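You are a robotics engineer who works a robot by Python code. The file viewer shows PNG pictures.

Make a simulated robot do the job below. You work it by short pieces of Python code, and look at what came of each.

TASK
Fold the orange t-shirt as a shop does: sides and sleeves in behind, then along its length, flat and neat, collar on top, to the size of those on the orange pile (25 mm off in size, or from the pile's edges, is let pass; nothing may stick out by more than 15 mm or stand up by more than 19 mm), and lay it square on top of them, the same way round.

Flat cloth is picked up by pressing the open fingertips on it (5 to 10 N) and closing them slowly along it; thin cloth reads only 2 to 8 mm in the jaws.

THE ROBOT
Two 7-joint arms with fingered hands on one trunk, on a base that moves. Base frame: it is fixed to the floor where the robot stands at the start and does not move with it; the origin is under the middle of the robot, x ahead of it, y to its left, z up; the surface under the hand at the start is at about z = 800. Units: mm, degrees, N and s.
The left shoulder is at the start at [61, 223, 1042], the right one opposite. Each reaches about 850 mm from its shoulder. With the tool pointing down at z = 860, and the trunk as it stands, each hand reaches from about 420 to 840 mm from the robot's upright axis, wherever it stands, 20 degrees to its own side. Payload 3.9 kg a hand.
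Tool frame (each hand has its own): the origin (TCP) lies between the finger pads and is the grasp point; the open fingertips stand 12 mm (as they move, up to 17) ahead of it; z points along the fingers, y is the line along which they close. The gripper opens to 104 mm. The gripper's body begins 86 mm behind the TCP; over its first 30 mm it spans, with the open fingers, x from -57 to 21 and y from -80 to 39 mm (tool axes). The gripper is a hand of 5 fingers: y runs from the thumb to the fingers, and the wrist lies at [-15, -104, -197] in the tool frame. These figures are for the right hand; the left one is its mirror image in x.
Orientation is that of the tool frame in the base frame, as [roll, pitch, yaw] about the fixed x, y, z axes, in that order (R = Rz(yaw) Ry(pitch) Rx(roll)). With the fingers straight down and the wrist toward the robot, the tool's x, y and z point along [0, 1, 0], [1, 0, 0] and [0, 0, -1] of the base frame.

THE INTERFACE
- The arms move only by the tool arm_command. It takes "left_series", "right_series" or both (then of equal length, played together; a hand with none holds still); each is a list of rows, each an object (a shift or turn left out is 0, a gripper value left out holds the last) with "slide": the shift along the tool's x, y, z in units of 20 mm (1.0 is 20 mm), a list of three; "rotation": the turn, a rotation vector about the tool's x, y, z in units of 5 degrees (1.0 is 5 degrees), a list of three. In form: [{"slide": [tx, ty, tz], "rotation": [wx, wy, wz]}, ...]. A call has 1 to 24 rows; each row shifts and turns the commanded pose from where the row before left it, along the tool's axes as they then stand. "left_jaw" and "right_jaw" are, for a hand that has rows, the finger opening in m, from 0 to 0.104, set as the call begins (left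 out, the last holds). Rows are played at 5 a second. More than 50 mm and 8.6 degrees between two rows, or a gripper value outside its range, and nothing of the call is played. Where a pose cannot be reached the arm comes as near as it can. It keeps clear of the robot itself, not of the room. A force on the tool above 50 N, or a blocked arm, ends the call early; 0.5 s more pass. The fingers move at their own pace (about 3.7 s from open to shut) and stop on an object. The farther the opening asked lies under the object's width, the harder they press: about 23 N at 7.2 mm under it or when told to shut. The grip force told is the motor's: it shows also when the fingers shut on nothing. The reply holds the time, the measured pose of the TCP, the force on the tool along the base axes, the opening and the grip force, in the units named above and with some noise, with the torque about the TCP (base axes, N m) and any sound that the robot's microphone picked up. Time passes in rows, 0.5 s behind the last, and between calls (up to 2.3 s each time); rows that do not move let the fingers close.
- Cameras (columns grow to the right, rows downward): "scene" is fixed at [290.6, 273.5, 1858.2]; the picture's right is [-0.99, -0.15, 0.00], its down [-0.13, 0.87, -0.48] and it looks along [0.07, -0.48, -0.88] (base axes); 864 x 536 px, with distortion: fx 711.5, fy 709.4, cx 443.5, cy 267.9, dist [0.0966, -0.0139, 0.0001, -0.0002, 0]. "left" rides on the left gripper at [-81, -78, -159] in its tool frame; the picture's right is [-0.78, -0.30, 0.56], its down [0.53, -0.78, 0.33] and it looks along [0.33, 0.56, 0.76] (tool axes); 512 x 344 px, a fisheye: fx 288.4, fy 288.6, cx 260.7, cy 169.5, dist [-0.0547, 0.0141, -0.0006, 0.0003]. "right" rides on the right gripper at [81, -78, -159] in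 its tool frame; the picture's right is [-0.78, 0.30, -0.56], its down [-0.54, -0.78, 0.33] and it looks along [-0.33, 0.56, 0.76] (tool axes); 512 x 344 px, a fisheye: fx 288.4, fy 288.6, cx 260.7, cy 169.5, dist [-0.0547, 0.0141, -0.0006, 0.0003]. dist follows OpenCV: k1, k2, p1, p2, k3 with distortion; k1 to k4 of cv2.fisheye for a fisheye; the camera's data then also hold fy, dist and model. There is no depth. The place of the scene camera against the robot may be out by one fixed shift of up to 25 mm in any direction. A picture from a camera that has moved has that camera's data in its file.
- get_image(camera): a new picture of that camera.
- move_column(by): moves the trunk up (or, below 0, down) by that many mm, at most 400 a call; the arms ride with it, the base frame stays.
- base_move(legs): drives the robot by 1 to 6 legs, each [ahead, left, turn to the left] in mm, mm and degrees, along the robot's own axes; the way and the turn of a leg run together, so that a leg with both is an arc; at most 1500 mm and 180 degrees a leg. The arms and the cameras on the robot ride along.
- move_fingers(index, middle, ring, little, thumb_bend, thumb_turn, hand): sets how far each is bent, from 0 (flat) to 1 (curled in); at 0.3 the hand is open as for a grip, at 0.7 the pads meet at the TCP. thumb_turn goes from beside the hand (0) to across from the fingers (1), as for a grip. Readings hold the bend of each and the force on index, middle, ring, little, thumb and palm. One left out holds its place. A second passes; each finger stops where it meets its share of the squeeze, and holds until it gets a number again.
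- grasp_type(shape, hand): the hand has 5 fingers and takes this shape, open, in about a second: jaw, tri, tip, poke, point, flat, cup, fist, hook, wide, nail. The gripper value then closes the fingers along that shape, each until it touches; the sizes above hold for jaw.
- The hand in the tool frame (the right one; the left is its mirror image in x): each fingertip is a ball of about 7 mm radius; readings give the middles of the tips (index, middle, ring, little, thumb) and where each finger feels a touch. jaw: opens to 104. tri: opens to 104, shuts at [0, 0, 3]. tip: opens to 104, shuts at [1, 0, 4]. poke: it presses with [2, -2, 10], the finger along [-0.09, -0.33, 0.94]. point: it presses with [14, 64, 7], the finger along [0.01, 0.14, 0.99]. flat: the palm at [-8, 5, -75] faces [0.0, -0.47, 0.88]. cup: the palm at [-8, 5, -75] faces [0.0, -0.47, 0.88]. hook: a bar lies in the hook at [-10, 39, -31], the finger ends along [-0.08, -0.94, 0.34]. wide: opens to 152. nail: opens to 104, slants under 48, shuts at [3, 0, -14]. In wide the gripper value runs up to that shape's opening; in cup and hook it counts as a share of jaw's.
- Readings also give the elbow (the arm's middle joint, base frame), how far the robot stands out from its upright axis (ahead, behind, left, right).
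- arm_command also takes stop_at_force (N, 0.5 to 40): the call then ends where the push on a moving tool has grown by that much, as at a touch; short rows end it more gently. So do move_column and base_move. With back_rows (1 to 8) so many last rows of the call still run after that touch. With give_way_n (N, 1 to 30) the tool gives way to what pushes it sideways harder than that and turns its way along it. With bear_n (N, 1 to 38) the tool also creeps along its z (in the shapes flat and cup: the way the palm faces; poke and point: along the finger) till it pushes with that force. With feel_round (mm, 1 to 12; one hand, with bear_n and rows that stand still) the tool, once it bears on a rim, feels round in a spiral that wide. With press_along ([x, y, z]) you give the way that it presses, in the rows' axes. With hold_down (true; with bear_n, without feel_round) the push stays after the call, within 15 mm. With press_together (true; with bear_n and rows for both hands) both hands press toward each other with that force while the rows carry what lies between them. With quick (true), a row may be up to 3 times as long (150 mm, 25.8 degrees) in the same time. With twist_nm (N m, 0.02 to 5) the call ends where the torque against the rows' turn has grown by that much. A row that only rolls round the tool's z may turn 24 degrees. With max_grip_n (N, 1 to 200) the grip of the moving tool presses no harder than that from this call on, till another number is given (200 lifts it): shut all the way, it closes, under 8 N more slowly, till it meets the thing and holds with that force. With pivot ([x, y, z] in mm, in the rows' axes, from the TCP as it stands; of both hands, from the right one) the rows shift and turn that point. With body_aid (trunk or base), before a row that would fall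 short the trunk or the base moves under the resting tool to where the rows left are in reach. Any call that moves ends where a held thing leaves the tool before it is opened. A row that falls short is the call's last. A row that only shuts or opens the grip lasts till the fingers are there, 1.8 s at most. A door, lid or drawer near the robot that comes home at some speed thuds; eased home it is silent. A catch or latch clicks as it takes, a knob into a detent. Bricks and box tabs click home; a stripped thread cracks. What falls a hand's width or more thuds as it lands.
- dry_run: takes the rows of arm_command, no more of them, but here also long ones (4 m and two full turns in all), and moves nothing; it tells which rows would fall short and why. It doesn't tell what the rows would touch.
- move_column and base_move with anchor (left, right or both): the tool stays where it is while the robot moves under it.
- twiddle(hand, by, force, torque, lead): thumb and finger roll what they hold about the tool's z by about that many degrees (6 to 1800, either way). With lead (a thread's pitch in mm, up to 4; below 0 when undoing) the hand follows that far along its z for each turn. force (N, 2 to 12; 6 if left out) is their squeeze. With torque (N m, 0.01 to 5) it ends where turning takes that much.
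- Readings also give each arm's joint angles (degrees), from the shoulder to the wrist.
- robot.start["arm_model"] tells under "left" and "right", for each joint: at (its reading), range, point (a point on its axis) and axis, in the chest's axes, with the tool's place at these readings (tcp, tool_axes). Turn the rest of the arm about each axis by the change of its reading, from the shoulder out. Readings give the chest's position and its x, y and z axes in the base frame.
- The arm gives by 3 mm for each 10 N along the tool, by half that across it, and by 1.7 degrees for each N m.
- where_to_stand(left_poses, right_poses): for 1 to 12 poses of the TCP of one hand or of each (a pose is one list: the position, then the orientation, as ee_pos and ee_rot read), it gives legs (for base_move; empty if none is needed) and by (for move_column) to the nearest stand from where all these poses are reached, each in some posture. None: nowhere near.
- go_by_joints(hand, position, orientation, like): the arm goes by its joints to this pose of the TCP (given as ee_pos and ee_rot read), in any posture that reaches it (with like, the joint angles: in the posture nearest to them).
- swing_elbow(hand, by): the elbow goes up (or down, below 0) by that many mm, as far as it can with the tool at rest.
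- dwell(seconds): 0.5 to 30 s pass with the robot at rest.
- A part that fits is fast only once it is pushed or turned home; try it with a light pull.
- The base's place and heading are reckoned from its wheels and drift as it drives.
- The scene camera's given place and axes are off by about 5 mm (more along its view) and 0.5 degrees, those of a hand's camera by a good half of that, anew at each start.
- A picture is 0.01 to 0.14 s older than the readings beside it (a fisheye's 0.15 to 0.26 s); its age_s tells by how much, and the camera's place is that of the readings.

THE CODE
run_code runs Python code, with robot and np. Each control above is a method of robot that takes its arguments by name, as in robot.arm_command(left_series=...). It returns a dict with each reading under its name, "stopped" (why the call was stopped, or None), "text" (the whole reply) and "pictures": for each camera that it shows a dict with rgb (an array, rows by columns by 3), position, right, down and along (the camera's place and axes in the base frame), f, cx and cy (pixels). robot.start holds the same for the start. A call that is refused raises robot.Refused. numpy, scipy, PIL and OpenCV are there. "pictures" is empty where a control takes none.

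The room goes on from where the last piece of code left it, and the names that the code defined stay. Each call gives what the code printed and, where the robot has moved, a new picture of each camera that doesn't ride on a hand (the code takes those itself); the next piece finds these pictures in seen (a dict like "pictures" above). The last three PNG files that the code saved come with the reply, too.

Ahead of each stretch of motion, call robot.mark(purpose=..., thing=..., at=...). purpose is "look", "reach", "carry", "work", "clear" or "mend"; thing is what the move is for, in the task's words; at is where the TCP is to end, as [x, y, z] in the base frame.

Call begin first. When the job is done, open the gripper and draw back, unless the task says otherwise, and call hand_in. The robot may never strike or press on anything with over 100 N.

Request:
begin()

```text
The code runs in /workdir/runs/start0.
t: 0.0
left_ee_pos: [455.6, 158.5, 1027.3]
left_ee_rot: [-179.9, 0.0, 90.0]
left_ft_force: [0.0, 0.0, 0.0]
left_torque: [0.0, 0.0, 0.0]
left_width: 103.7
left_finger_force: 0.1
left_shape: jaw
left_bend: [0.3, 0.3, 0.3, 0.3, 0.3, 0.97]
left_finger forces: [0.1, 0.0, 0.1, 0.0, 0.1, 0.0]
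left_fingertips: [[-5.9, 58.4, 2.9], [10.7, 58.8, 3.8], [28.2, 60.4, -0.1], [42.9, 57.4, -18.9], [-0.2, -59.6, 1.9]]
left_joint angles: [121.1, 47.7, -76.2, 121.0, 81.6, -97.0, 71.5]
left_elbow: [279.0, 452.0, 1130.0]
right_ee_pos: [454.5, -217.7, 1079.2]
right_ee_rot: [-179.9, -0.1, 90.0]
right_ft_force: [0.0, 0.0, 0.0]
right_torque: [0.0, 0.0, 0.0]
right_width: 103.7
right_finger_force: 0.2
right_shape: jaw
right_bend: [0.3, 0.3, 0.3, 0.3, 0.3, 0.97]
right_finger forces: [0.0, 0.1, 0.0, 0.1, 0.0, 0.0]
right_fingertips: [[5.2, 58.1, 2.8], [-11.4, 58.7, 3.7], [-28.5, 58.7, 0.1], [-43.8, 57.1, -19.2], [-0.8, -59.6, 1.8]]
right_joint angles: [130.6, 55.3, -78.9, 115.2, -91.0, 96.7, -120.5]
right_elbow: [234.0, -481.0, 1148.0]
trunk travel left (down, up): [-167.0, 224.0]
robot x, y, heading: [2.4, 2.3, -0.1]
stands out: [530.0, 430.0, 520.0, 550.0]
chest position: [23.3, -0.3, 1048.6]
chest axes: [[0.9837, 0.0, -0.1796], [0.0, 1.0, 0.0002], [0.1796, -0.0002, 0.9837]]
at 0 s; pictures: scene
```

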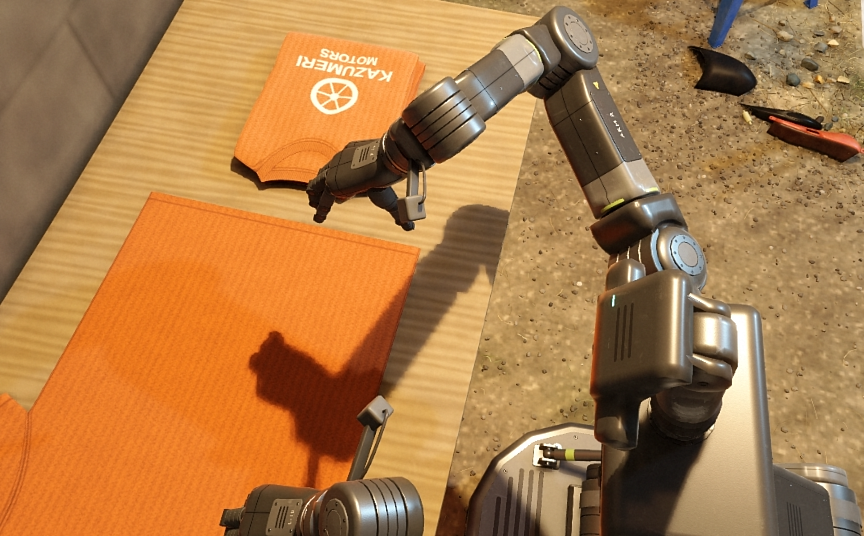

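```python
import numpy as np, cv2
from PIL import Image
print(robot.start.keys())
for k,v in robot.start.items():
    if k not in('pictures','text'): print(k,v)
pics={}
for c in ['scene','left','right']:
    r=robot.get_image(camera=c)
    print(r.keys())
    p=r['pictures'][c]
    pics[c]=p
    print({k:v for k,v in p.items() if k!='rgb'})
    im=Image.fromarray(p['rgb'])
    im.resize((im.width*2,im.height*2),Image.LANCZOS).save(f'{c}0.png')
```

```text
dict_keys(['stopped', 'text', 't', 'left_ee_pos', 'left_ee_rot', 'left_ft_force', 'left_torque', 'left_width', 'left_finger_force', 'left_shape', 'left_bend', 'left_finger forces', 'left_fingertips', 'left_joint angles', 'left_elbow', 'right_ee_pos', 'right_ee_rot', 'right_ft_force', 'right_torque', 'right_width', 'right_finger_force', 'right_shape', 'right_bend', 'right_finger forces', 'right_fingertips', 'right_joint angles', 'right_elbow', 'trunk travel left (down, up)', 'robot x, y, heading', 'stands out', 'chest position', 'chest axes', 'pictures', 'arm_model'])
stopped None
t 0.0
left_ee_pos [455.6, 158.5, 1027.3]
left_ee_rot [-179.9, 0.0, 90.0]
left_ft_force [0.0, 0.0, 0.0]
left_torque [0.0, 0.0, 0.0]
left_width 103.7
left_finger_force 0.1
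left_shape jaw
left_bend [0.3, 0.3, 0.3, 0.3, 0.3, 0.97]
left_finger forces [0.1, 0.0, 0.1, 0.0, 0.1, 0.0]
left_fingertips [[-5.9, 58.4, 2.9], [10.7, 58.8, 3.8], [28.2, 60.4, -0.1], [42.9, 57.4, -18.9], [-0.2, -59.6, 1.9]]
left_joint angles [121.1, 47.7, -76.2, 121.0, 81.6, -97.0, 71.5]
left_elbow [279.0, 452.0, 1130.0]
right_ee_pos [454.5, -217.7, 1079.2]
right_ee_rot [-179.9, -0.1, 90.0]
right_ft_force [0.0, 0.0, 0.0]
right_torque [0.0, 0.0, 0.0]
right_width 103.7
right_finger_force 0.2
right_shape jaw
right_bend [0.3, 0.3, 0.3, 0.3, 0.3, 0.97]
right_finger forces [0.0, 0.1, 0.0, 0.1, 0.0, 0.0]
right_fingertips [[5.2, 58.1, 2.8], [-11.4, 58.7, 3.7], [-28.5, 58.7, 0.1], [-43.8, 57.1, -19.2], [-0.8, -59.6, 1.8]]
right_joint angles [130.6, 55.3, -78.9, 115.2, -91.0, 96.7, -120.5]
right_elbow [234.0, -481.0, 1148.0]
trunk travel left (down, up) [-167.0, 224.0]
robot x, y, heading [2.4, 2.3, -0.1]
stands out [530.0, 430.0, 520.0, 550.0]
chest position [23.3, -0.3, 1048.6]
chest axes [[0.9837, 0.0, -0.1796], [0.0, 1.0, 0.0002], [0.1796, -0.0002, 0.9837]]
arm_model {'left': {'at': [121.12, 47.74, -76.24, 121.03, 81.59, -96.96, 71.48], 'range': [[-66.0, 170.0], [-23.0, 147.0], [-147.0, 147.0], [2.0, 144.0], [-164.0, 164.0], [-115.0, 115.0], [-172.0, 172.0]], 'point': [[38.2, 153.8, 0.4], [38.2, 223.3, 0.3], [94.8, 296.0, 34.6], [236.5, 452.7, 126.0], [263.5, 367.6, 168.3], [289.1, 174.1, 232.9], [329.5, 174.1, 195.6]], 'axis': [[0.0, -1.0, 0.0002], [-0.5183, 0.0002, 0.8552], [-0.5751, -0.7402, -0.3484], [0.654, -0.1602, -0.7393], [-0.1246, 0.9412, -0.3142], [-0.6425, -0.3178, -0.6973], [-0.7354, 0.0, 0.6776]], 'slides': [False, False, False, False, False, False, False], 'tcp': [427.3, 159.1, 57.6], 'tool_axes': [[-0.0002, 1.0, -0.0002], [0.9838, 0.0002, 0.1795], [0.1795, -0.0002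, -0.9838]]}, 'right': {'at': [130.63, 55.29, -78.93, 115.2, -90.97, 96.66, -120.5], 'range': [[-66.0, 170.0], [-23.0, 147.0], [-147.0, 147.0], [2.0, 144.0], [-164.0, 164.0], [-115.0, 115.0], [-172.0, 172.0]], 'point': [[38.2, -153.3, 0.4], [38.2, -222.8, 0.5], [80.6, -303.6, 37.0], [189.3, -480.9, 135.7], [226.0, -408.2, 191.6], [278.7, -232.3, 284.0], [319.1, -232.2, 246.7]], 'axis': [[0.0, -1.0, 0.0002], [0.6524, -0.0002, -0.7578], [0.4314, -0.822, 0.3717], [-0.7599, -0.1091, 0.6408], [0.2562, 0.8557, 0.4495], [-0.5845, 0.5076, -0.6331], [0.735, 0.0006, -0.6781]], 'slides': [False, False, False, False, False, False, False], 'tcp': [416.8, -217.1, 108.7], 'tool_axes': [[-0.0004, 1.0, 0.0004], [0.9839, 0.0003, 0.1789], [0.1789, 0.0005, -0.9839]]}}
dict_keys(['stopped', 'text', 'taken', 'pictures'])
{'position': array([ 290.6,  273.5, 1858.2]), 'right': array([-0.9892, -0.1466,  0.    ]), 'down': array([-0.1285,  0.8675, -0.4805]), 'along': array([ 0.0704, -0.4753, -0.877 ]), 'f': 711.5, 'cx': 443.5, 'cy': 267.9, 'fy': 709.4, 'dist': array([ 0.0966, -0.0139,  0.0001, -0.0002,  0.    ]), 'model': 'radial', 'age_s': 0.071}
dict_keys(['stopped', 'text', 'taken', 'pictures'])
{'position': array([ 377.8,   77.6, 1188. ]), 'right': array([-0.2959, -0.7767, -0.556 ]), 'down': array([-0.7768,  0.5344, -0.3332]), 'along': array([ 0.556 ,  0.3332, -0.7615]), 'f': 288.4, 'cx': 260.7, 'cy': 169.5, 'fy': 288.6, 'dist': array([-0.0547,  0.0141, -0.0006,  0.0003]), 'model': 'fisheye', 'age_s': 0.186}
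dict_keys(['stopped', 'text', 'taken', 'pictures'])
{'position': array([ 376.6, -137. , 1237.9]), 'right': array([ 0.2964, -0.7758,  0.557 ]), 'down': array([-0.7769, -0.5351, -0.3318]), 'along': array([ 0.5554, -0.3344, -0.7613]), 'f': 288.4, 'cx': 260.7, 'cy': 169.5, 'fy': 288.6, 'dist': array([-0.0547,  0.0141, -0.0006,  0.0003]), 'model': 'fisheye', 'age_s': 0.152}
at 0 s; pictures: scene0.png, left0.png, right0.png
```

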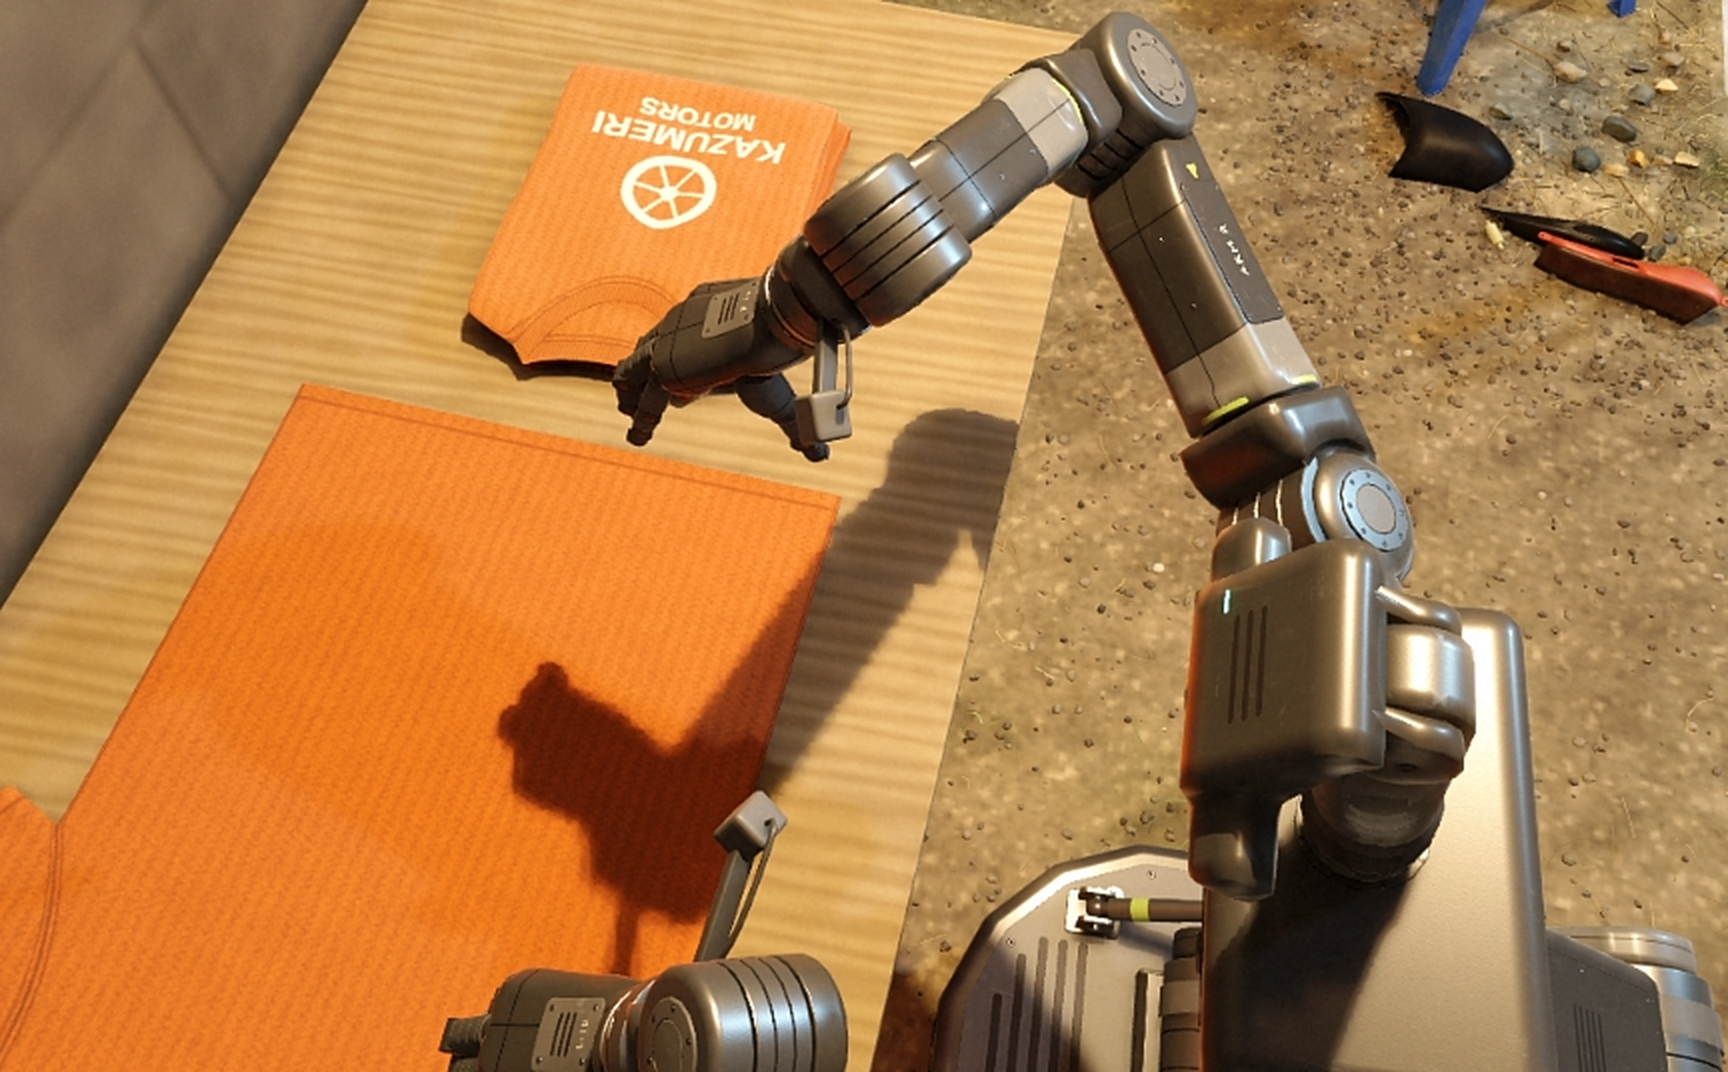

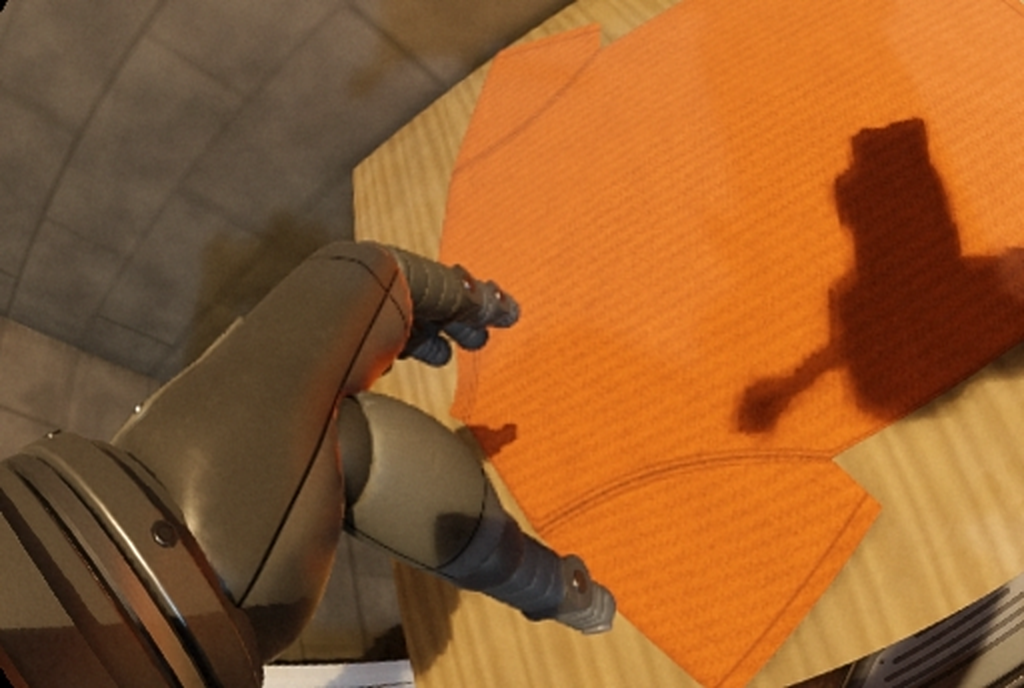

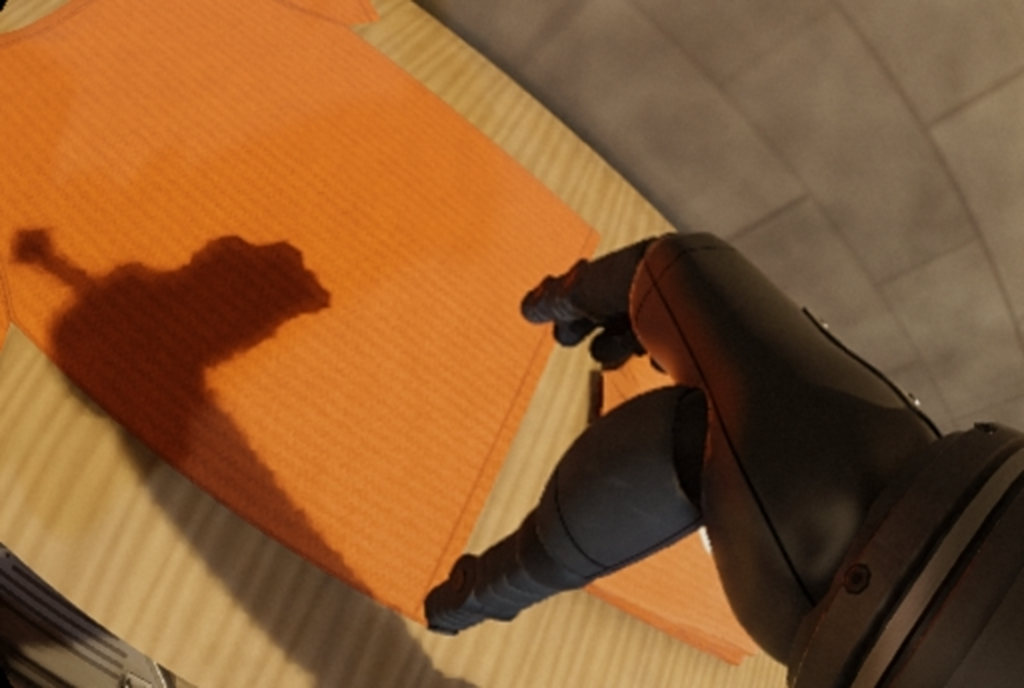

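```python
def project(p,P):
    P=np.asarray(P,float).reshape(-1,3)
    d=P-np.array(p['position'])
    x=d@p['right'];y=d@p['down'];z=d@p['along']
    k=p['dist']
    if p['model']=='fisheye':
        r=np.hypot(x,y);th=np.arctan2(r,z)
        td=th*(1+k[0]*th**2+k[1]*th**4+k[2]*th**6+k[3]*th**8)
        s=td/np.maximum(r,1e-9)
        u=p['f']*x*s+p['cx'];v=p['fy']*y*s+p['cy']
        bad=th>1.45
    else:
        a=x/z;b=y/z;r2=a*a+b*b
        rad=1+k[0]*r2+k[1]*r2**2+k[4]*r2**3
        ad=a*rad+2*k[2]*a*b+k[3]*(r2+2*a*a);bd=b*rad+k[2]*(r2+2*b*b)+2*k[3]*a*b
        u=p['f']*ad+p['cx'];v=p['fy']*bd+p['cy']
        bad=(z<=0)|(r2>1.5)
    u=np.where(bad,-1e4,u);v=np.where(bad,-1e4,v)
    return np.stack([u,v],1)
def ray(p,u,v):
    K=np.array([[p['f'],0,p['cx']],[0,p['fy'],p['cy']],[0,0,1.]])
    pt=np.array([[[u,v]]],float)
    if p['model']=='fisheye':
        a,b=cv2.fisheye.undistortPoints(pt,K,np.array(p['dist'],float))[0,0]
    else:
        a,b=cv2.undistortPoints(pt,K,np.array(p['dist'],float))[0,0]
    d=a*np.array(p['right'])+b*np.array(p['down'])+np.array(p['along'])
    return d/np.linalg.norm(d)
def hit(p,u,v,z=800):
    d=ray(p,u,v);o=np.array(p['position'])
    return o+d*(z-o[2])/d[2]
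def ortho(p,z=800,xr=(200,1050),yr=(-800,700),s=1.0,grid=50,name=None):
    # picture: up = +x, left = +y
    W=int((yr[1]-yr[0])*s);H=int((xr[1]-xr[0])*s)
    cc,rr=np.meshgrid(np.arange(W),np.arange(H))
    X=xr[1]-rr/s;Y=yr[1]-cc/s
    uv=project(p,np.stack([X.ravel(),Y.ravel(),np.full(X.size,z)],1)).astype(np.float32)
    im=cv2.remap(p['rgb'],uv[:,0].reshape(H,W),uv[:,1].reshape(H,W),cv2.INTER_CUBIC)
    im=np.ascontiguousarray(im)
    if grid:
        ov=im.copy()
        for x in range(int(np.ceil(xr[0]/grid)*grid),int(xr[1])+1,grid):
            r=int(round((xr[1]-x)*s));cv2.line(ov,(0,r),(W,r),(0,255,255) if x%100==0 else (255,255,255),1)
        for y in range(int(np.ceil(yr[0]/grid)*grid),int(yr[1])+1,grid):
            c=int(round((yr[1]-y)*s));cv2.line(ov,(c,0),(c,H),(0,255,255) if y%100==0 else (255,255,255),1)
        im=cv2.addWeighted(ov,0.3,im,0.7,0)
        for x in range(int(np.ceil(xr[0]/grid)*grid),int(xr[1])+1,grid):
            r=int(round((xr[1]-x)*s));cv2.putText(im,str(x),(2,r-2),0,0.4,(255,255,255),1)
        for y in range(int(np.ceil(yr[0]/grid)*grid),int(yr[1])+1,grid):
            c=int(round((yr[1]-y)*s));cv2.putText(im,str(y),(c+2,12),0,0.4,(255,255,255),1)
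    if name: Image.fromarray(im).save(name)
    return im
for c in pics: ortho(pics[c],name=f'o_{c}.png',xr=(150,1100))
```

```text
at 0 s; pictures: o_scene.png, o_left.png, o_right.png
```

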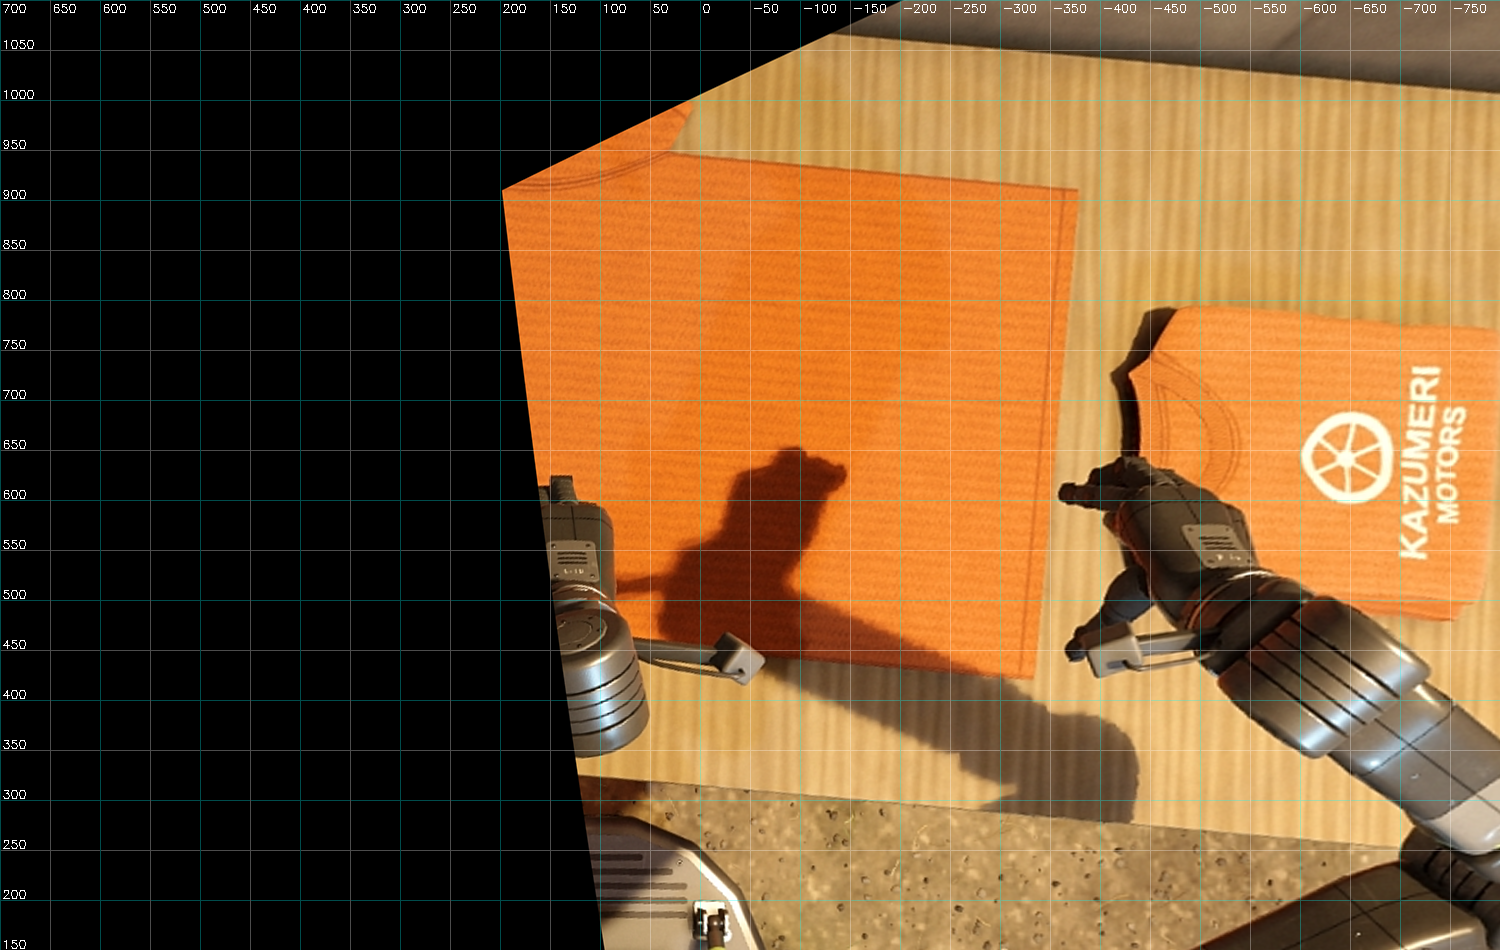

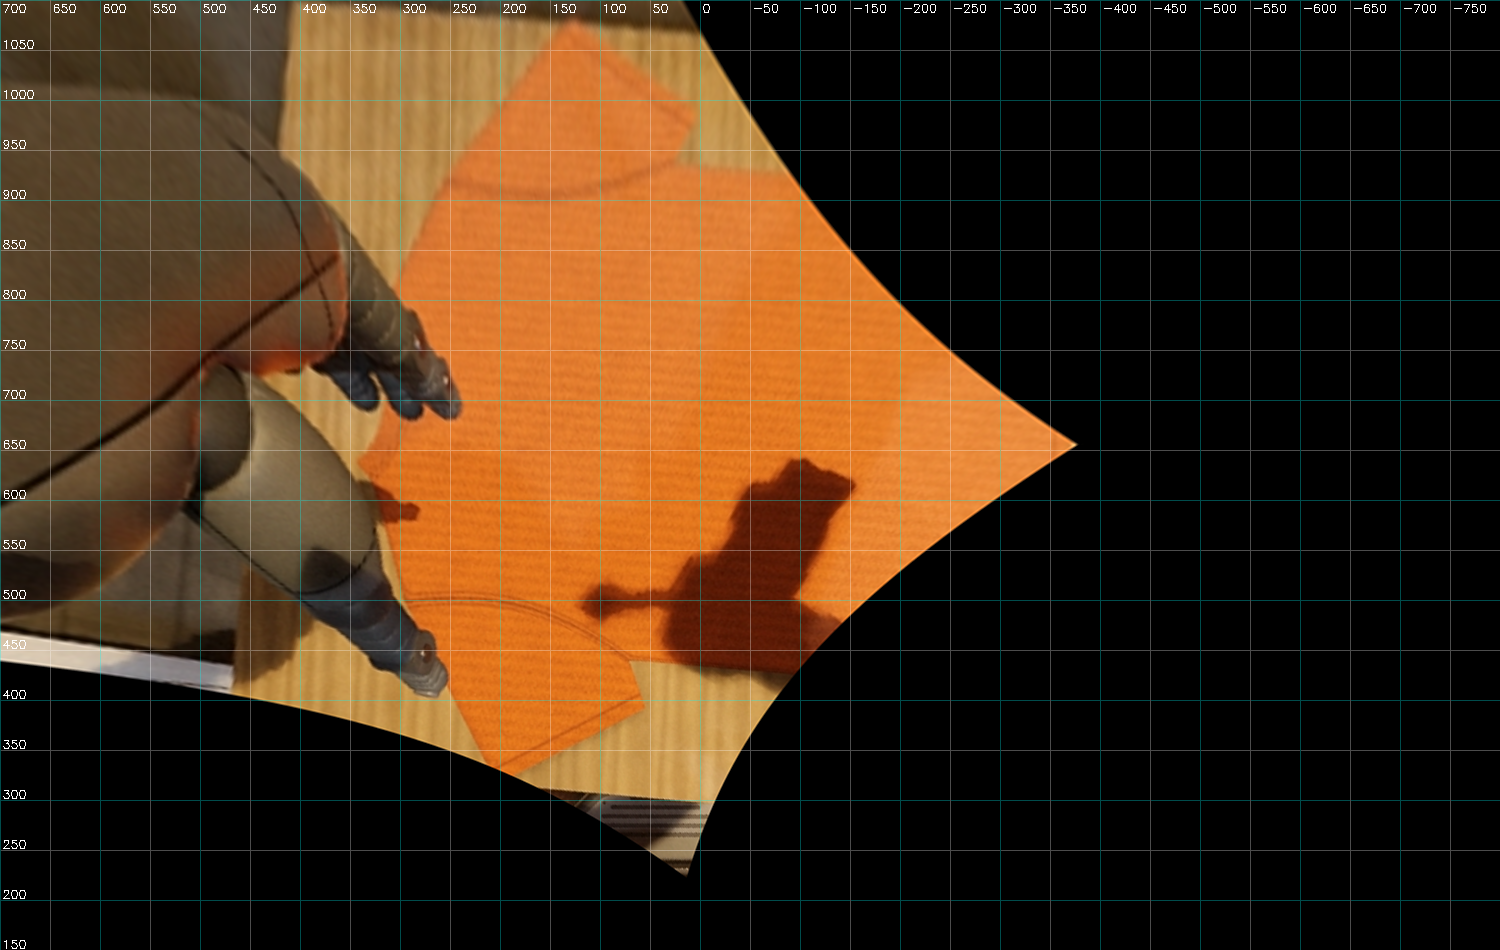

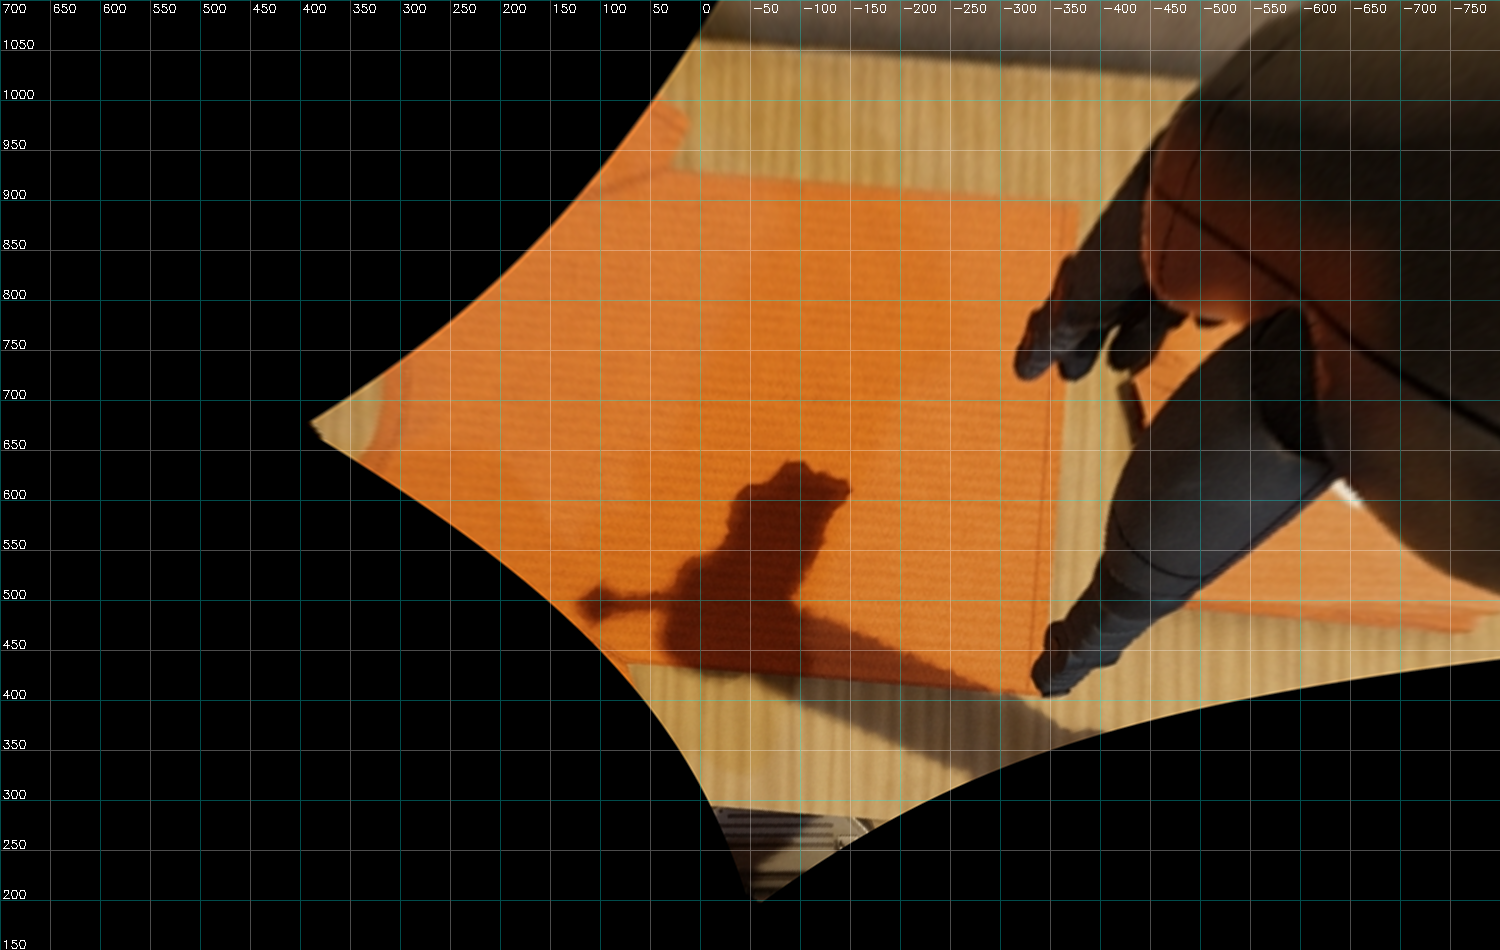

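```python
def crop(p,x0,y0,x1,y1,k,name,grid=10):
    im=Image.fromarray(p['rgb'][y0:y1,x0:x1]).resize(((x1-x0)*k,(y1-y0)*k),Image.BICUBIC)
    a=np.ascontiguousarray(np.array(im))
    if grid:
        for x in range((x0//grid+1)*grid,x1,grid):
            c=int((x-x0+0.5)*k);cv2.line(a,(c,0),(c,6),(255,255,255),1)
            if x%(2*grid)==0: cv2.putText(a,str(x),(c-10,18),0,0.4,(0,255,255),1)
        for y in range((y0//grid+1)*grid,y1,grid):
            r=int((y-y0+0.5)*k);cv2.line(a,(0,r),(6,r),(255,255,255),1)
            if y%(2*grid)==0: cv2.putText(a,str(y),(8,r+4),0,0.4,(0,255,255),1)
    Image.fromarray(a).save(name)
crop(pics['scene'],210,15,450,215,6,'a.png')
crop(pics['right'],270,160,410,344,6,'b.png')
ortho(pics['left'],xr=(280,1110),yr=(-50,420),s=1.6,name='c.png')
```

```text
at 0 s; pictures: a.png, b.png, c.png
```

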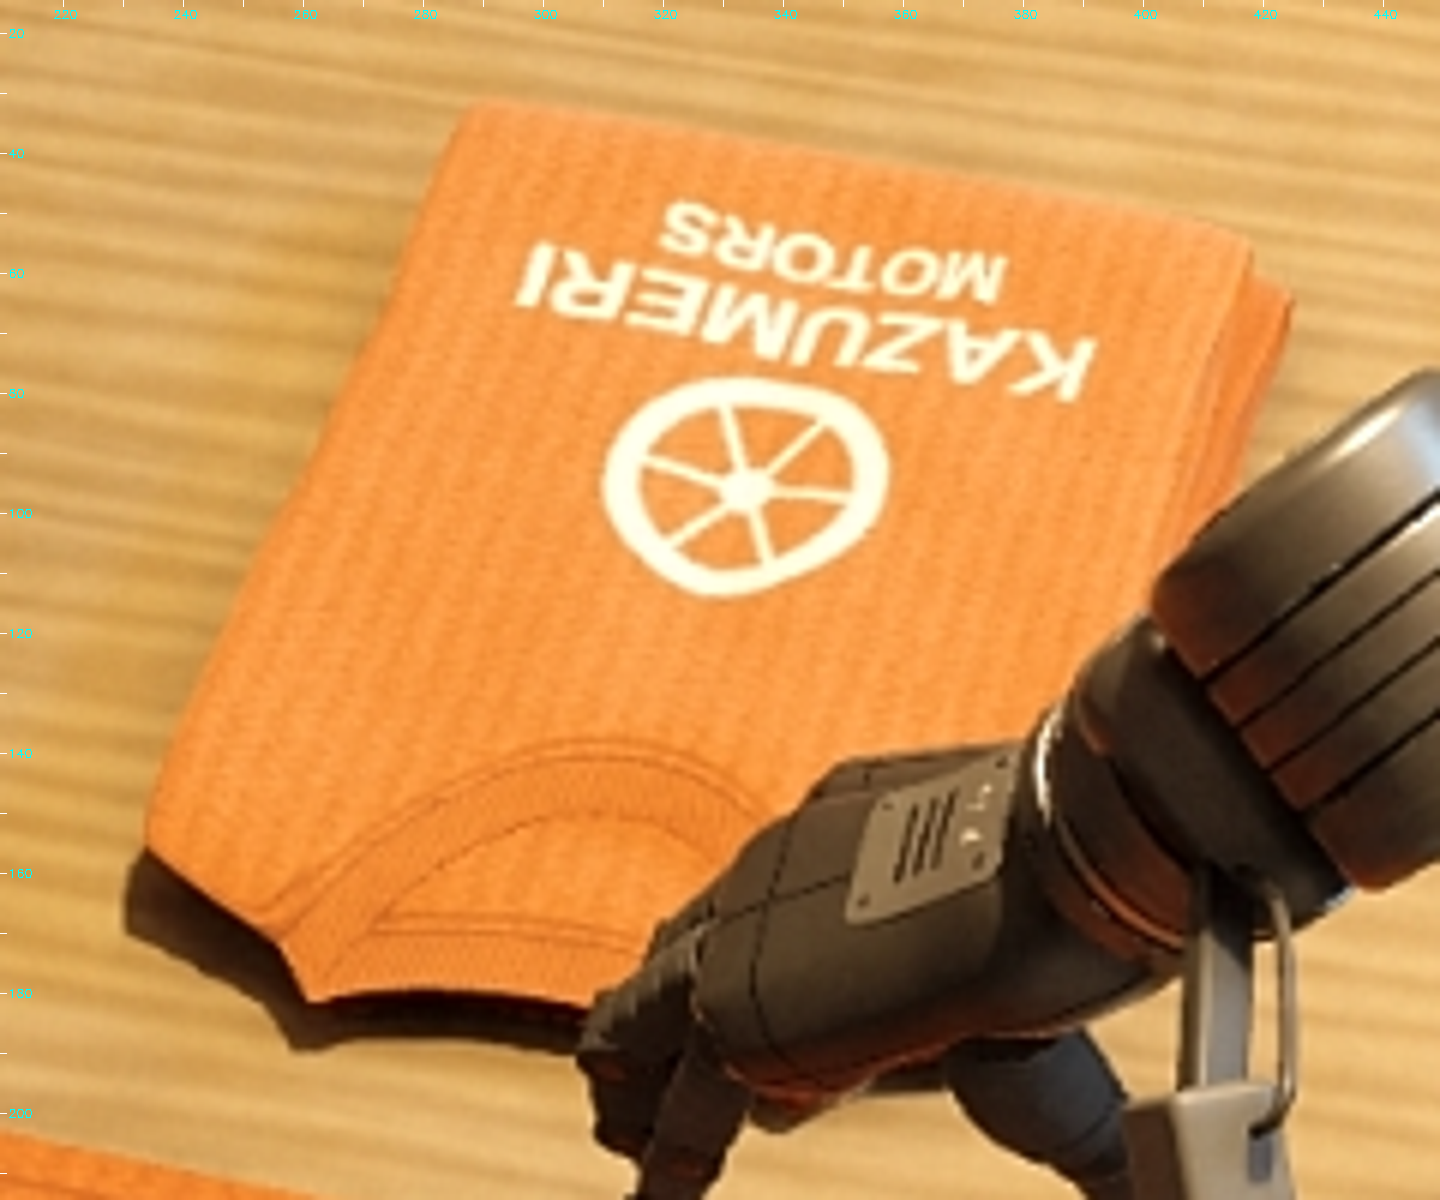

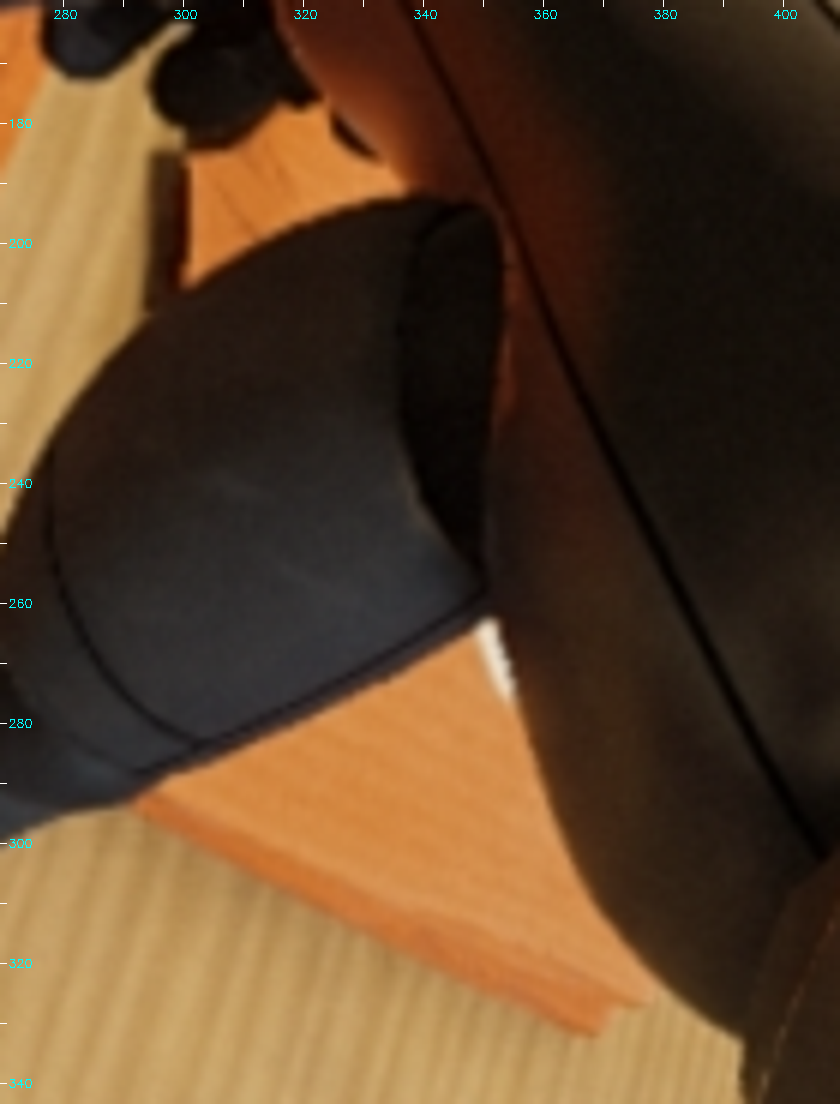

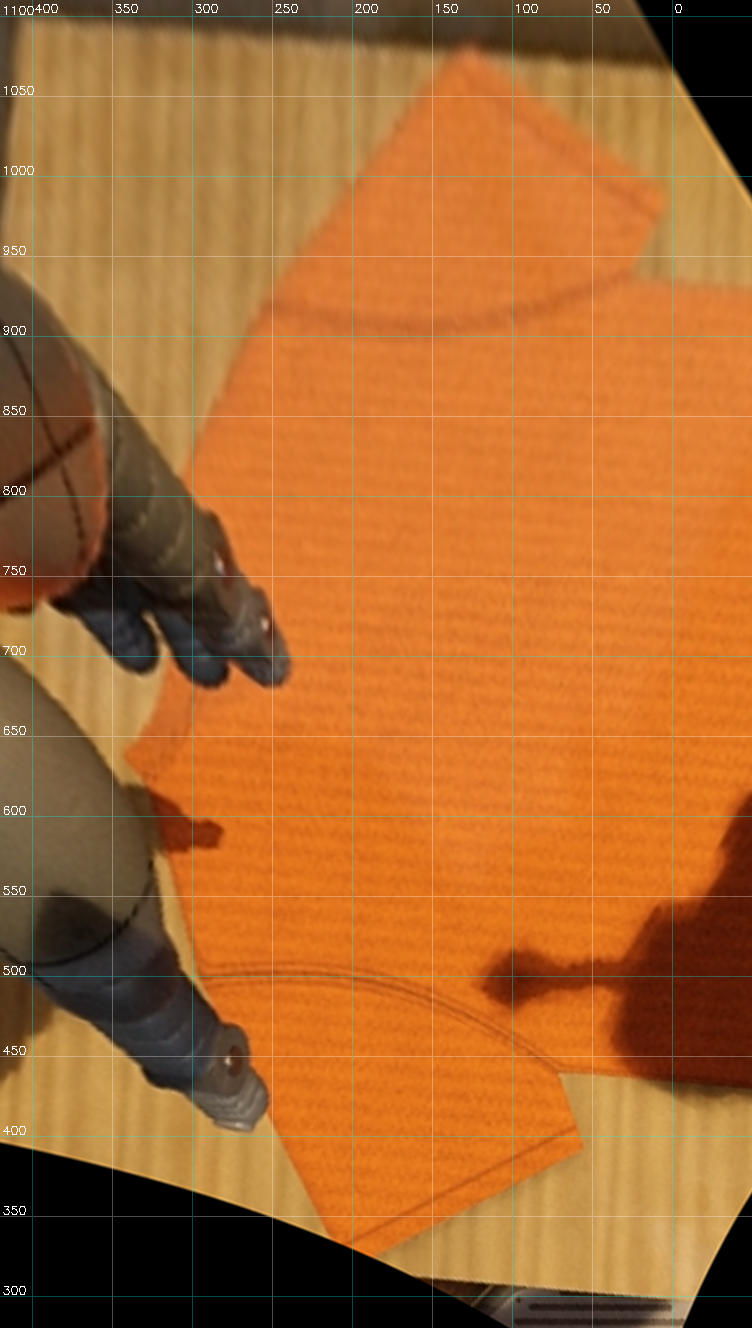

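```python
SH=np.array([-14.,-2,0])
def fix(p):
    q=dict(p)
    if p['model']=='radial': q['position']=np.array(p['position'])+SH
    return q
def tri(obs):
    A=np.zeros((3,3));b=np.zeros(3)
    for p,u,v in obs:
        d=ray(p,u,v);M=np.eye(3)-np.outer(d,d);A+=M;b+=M@p['position']
    X=np.linalg.solve(A,b)
    return X,[np.round(project(p,X)[0]-[u,v],1) for p,u,v in obs]
S=fix(pics['scene'])
print(tri([(S,261,181),(pics['right'],300.5,185)]))
print(tri([(S,417.5,55),(pics['right'],377,326)]))
print(tri([(S,425,64),(pics['right'],369,331.5)]))
ang=np.radians(4.9);U=np.array([np.cos(ang),-np.sin(ang),0]);V=np.array([np.sin(ang),np.cos(ang),0]);O=np.array([651,-358.5,0])
def uv(P): d=np.array(P)-O; return np.round([d@U,d@V,P[2]],1)
def W(u,v,z=800): return O+u*U+v*V+np.array([0,0,z])
for z in (820,830,840):
    print(z,[ (n,uv(hit(S,a,b,z))) for n,a,b in [('farfold',287,31),('nearfold',417.5,55),('farsh',233.5,155),('neck',261,181),('backneck',290,180),('logo',333.5,95.5)]])
def orthoS(p,z=800,ur=(-420,420),vr=(-480,760),s=1.2,grid=50,name=None):
    p=fix(p)
    Wd=int((vr[1]-vr[0])*s);H=int((ur[1]-ur[0])*s)
    cc,rr=np.meshgrid(np.arange(Wd),np.arange(H))
    uu=(ur[1]-rr/s).ravel();vv=(vr[1]-cc/s).ravel()
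    P=O+uu[:,None]*U+vv[:,None]*V+np.array([0,0,z])
    q=project(p,P).astype(np.float32)
    im=np.ascontiguousarray(cv2.remap(p['rgb'],q[:,0].reshape(H,Wd),q[:,1].reshape(H,Wd),cv2.INTER_CUBIC))
    if grid:
        ov=im.copy()
        us=range(int(np.ceil(ur[0]/grid)*grid),int(ur[1])+1,grid);vs=range(int(np.ceil(vr[0]/grid)*grid),int(vr[1])+1,grid)
        for x in us:
            r=int(round((ur[1]-x)*s));cv2.line(ov,(0,r),(Wd,r),(0,255,255) if x%100==0 else (255,255,255),1)
        for y in vs:
            c=int(round((vr[1]-y)*s));cv2.line(ov,(c,0),(c,H),(0,255,255) if y%100==0 else (255,255,255),1)
        im=cv2.addWeighted(ov,0.25,im,0.75,0)
        for x in us: cv2.putText(im,str(x),(2,int(round((ur[1]-x)*s))-2),0,0.4,(255,255,255),1)
        for y in vs: cv2.putText(im,str(y),(int(round((vr[1]-y)*s))+2,12),0,0.4,(255,255,255),1)
    if name: Image.fromarray(im).save(name)
    return im
orthoS(pics['scene'],z=830,ur=(-220,220),vr=(-460,20),s=2.5,name='a.png')
```

```text
(array([ 703.00932059, -414.46688539,  824.88529969]), [array([0. , 0.1]), array([0., 0.])])
(array([ 477.71572113, -732.69657055,  845.81827273]), [array([-0.9, -0. ]), array([-0.1,  0.8])])
(array([ 463.07171294, -730.38731682,  827.08214639]), [array([-0.8, -0.1]), array([-0.2,  0.7])])
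820 [('farfold', array([ 133.8, -413. ,  820. ])), ('nearfold', array([-135.3, -413. ,  820. ])), ('farsh', array([126.1, -96.9, 820. ])), ('neck', array([ 58.9, -54.4, 820. ])), ('backneck', array([ 10.3, -68.5, 820. ])), ('logo', array([  -5.7, -274.5,  820. ]))]
830 [('farfold', array([ 128.4, -403.3,  830. ])), ('nearfold', array([-138.1, -403.3,  830. ])), ('farsh', array([120.7, -90.3, 830. ])), ('neck', array([ 54.2, -48.2, 830. ])), ('backneck', array([  6.1, -62.1, 830. ])), ('logo', array([  -9.8, -266.1,  830. ]))]
840 [('farfold', array([ 123. , -393.6,  840. ])), ('nearfold', array([-140.9, -393.5,  840. ])), ('farsh', array([115.4, -83.6, 840. ])), ('neck', array([ 49.5, -41.9, 840. ])), ('backneck', array([  1.8, -55.7, 840. ])), ('logo', array([ -13.8, -257.7,  840. ]))]
at 0 s; pictures: a.png
```

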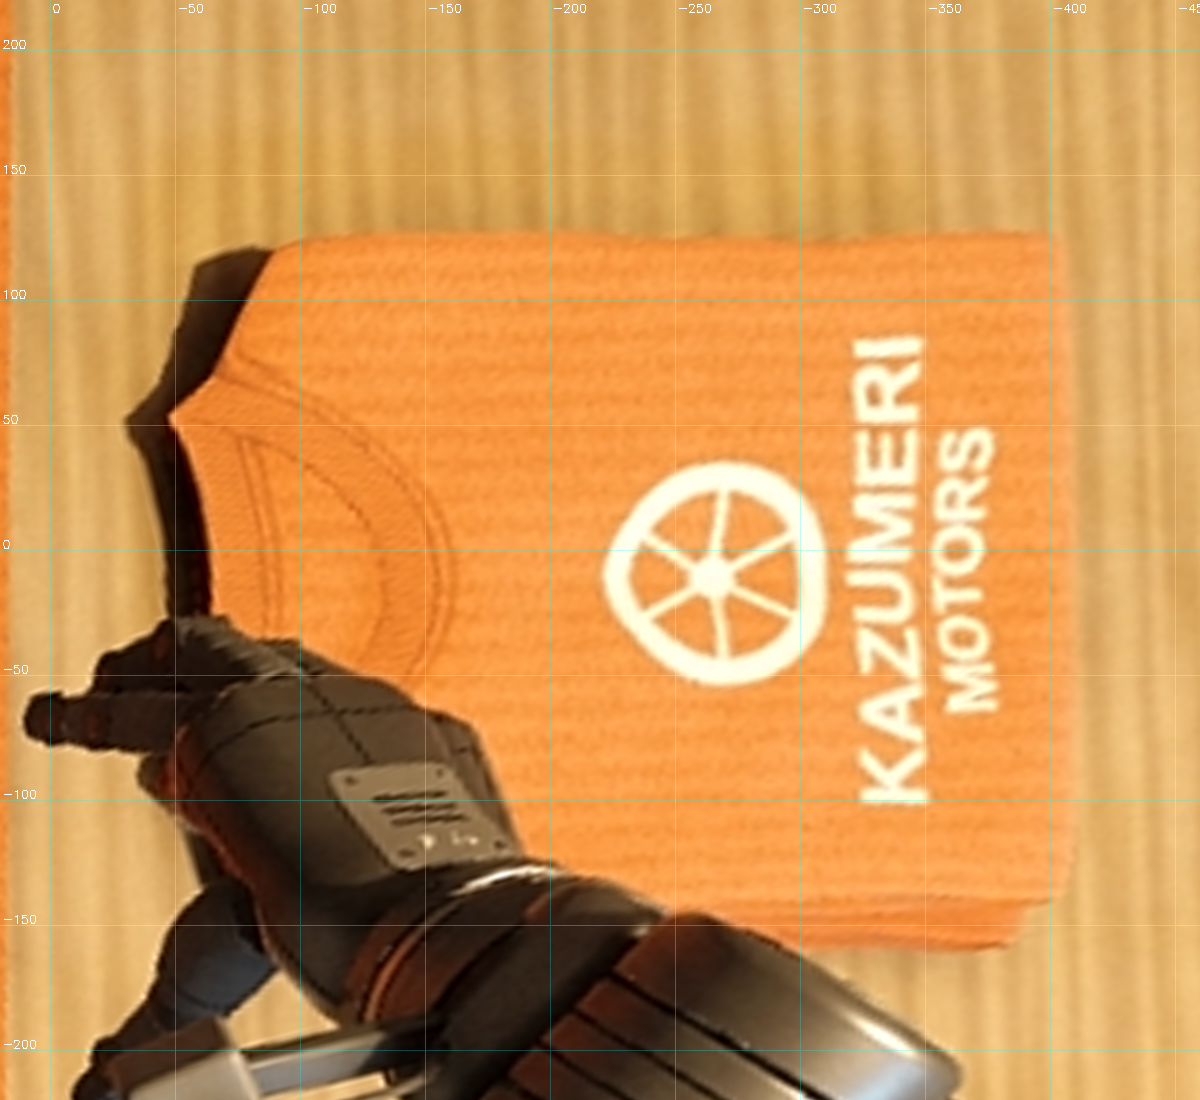

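```python
from scipy.spatial.transform import Rotation as Rot, Slerp
from scipy.optimize import least_squares
AM=robot.start['arm_model']
def Rz(a): return Rot.from_euler('z',a,degrees=True).as_matrix()
def Rax(ax,a): ax=np.array(ax,float); return Rot.from_rotvec(ax/np.linalg.norm(ax)*np.radians(a)).as_matrix()
R0=np.array([[0,1,0],[1,0,0],[0,0,-1.]]).T
def ori(yaw=0,tilt=0,side=0):
    # yaw: of the finger side from +x ; tilt>0: tool z leans toward tool y ; side>0: tool z leans toward tool x
    return Rz(yaw)@R0@Rax([1,0,0],-tilt)@Rax([0,1,0],side)
def rpy(R): return list(np.round(Rot.from_matrix(R).as_euler('xyz',degrees=True),2))
def mat(e): return Rot.from_euler('xyz',e,degrees=True).as_matrix()
def fk(h,q,chest=None):
    m=AM[h];R=np.eye(3);t=np.zeros(3);pts=[]
    for i in range(7):
        p=np.array(m['point'][i]);pts.append(R@p+t)
        Ri=Rax(m['axis'][i],q[i]-m['at'][i])
        t=t+R@(p-Ri@p);R=R@Ri
    P=R@np.array(m['tcp'])+t;RT=R@np.array(m['tool_axes']).T
    if chest is not None:
        cp,C=chest
        return cp+C@P,C@RT,[cp+C@x for x in pts]
    return P,RT,pts
def chest_of(r): return np.array(r['chest position']),np.array(r['chest axes']).T
def ik(h,P,R,chest,q0,w=0.002):
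    lo,hi=np.array(AM[h]['range']).T;q0=np.clip(np.array(q0,float),lo+2.01,hi-2.01)
    def f(q):
        p,r,_=fk(h,q,chest)
        return np.r_[p-P,Rot.from_matrix(r@R.T).as_rotvec()*200,w*(q-q0)]
    s=least_squares(f,q0,bounds=(lo+2,hi-2),max_nfev=60)
    return s.x,np.linalg.norm(s.fun[:6])
st=robot.start
print(fk('left',st['left_joint angles'],chest_of(st))[:2])
def pose(P,R): return [float(x) for x in list(np.round(P,1))+rpy(R)]
for z in (200,300,400): print('base front',z,hit(S,468,530,z), hit(S,560,424,z))
print('chest front',hit(S,601,470,1000),hit(S,575,500,600),hit(S,575,500,500))
A=-4.9
tests={'near':([pose(W(-338,502,812),ori(A)),pose(W(-136,502,1000),ori(A)),pose(W(66,502,825),ori(A,-25))],[pose(W(-222,25,812),ori(A)),pose(W(-50,25,825),ori(A,-25))]),
'far':([pose(W(338,502,812),ori(A)),pose(W(-66,502,825),ori(A,25))],[pose(W(222,25,812),ori(A)),pose(W(50,25,825),ori(A,25))])}
for k,(l,r) in tests.items():
    print(k,robot.where_to_stand(left_poses=l,right_poses=r)['text'])
```

```text
(array([ 453.9841092 ,  158.63638002, 1028.647019  ]), array([[-4.82423389e-04,  1.00000210e+00, -4.18732772e-04],
       [ 9.99999951e-01,  4.13823135e-04, -1.73373007e-04],
       [-1.30775244e-04, -4.18769255e-04, -1.00000220e+00]]))
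base front 200 [260.62934611  13.33457242 200.        ] [  76.45745084 -251.28745639  200.        ]
base front 300 [261.59247806  28.90358867 300.        ] [  88.52731872 -219.76004978  300.        ]
base front 400 [262.55561     44.47260493 400.        ] [ 100.59718659 -188.23264317  400.        ]
chest front [ 122.15637616   48.37734825 1000.        ] [ 91.80153969   1.03041531 600.        ] [ 77.11401304 -20.4661341  500.        ]
near legs: [[150.0, -225.0, 0.0], [0.0, 0.0, -30.0]]
by: 0.0
far legs: None
by: None
at 0 s; pictures: scene
```

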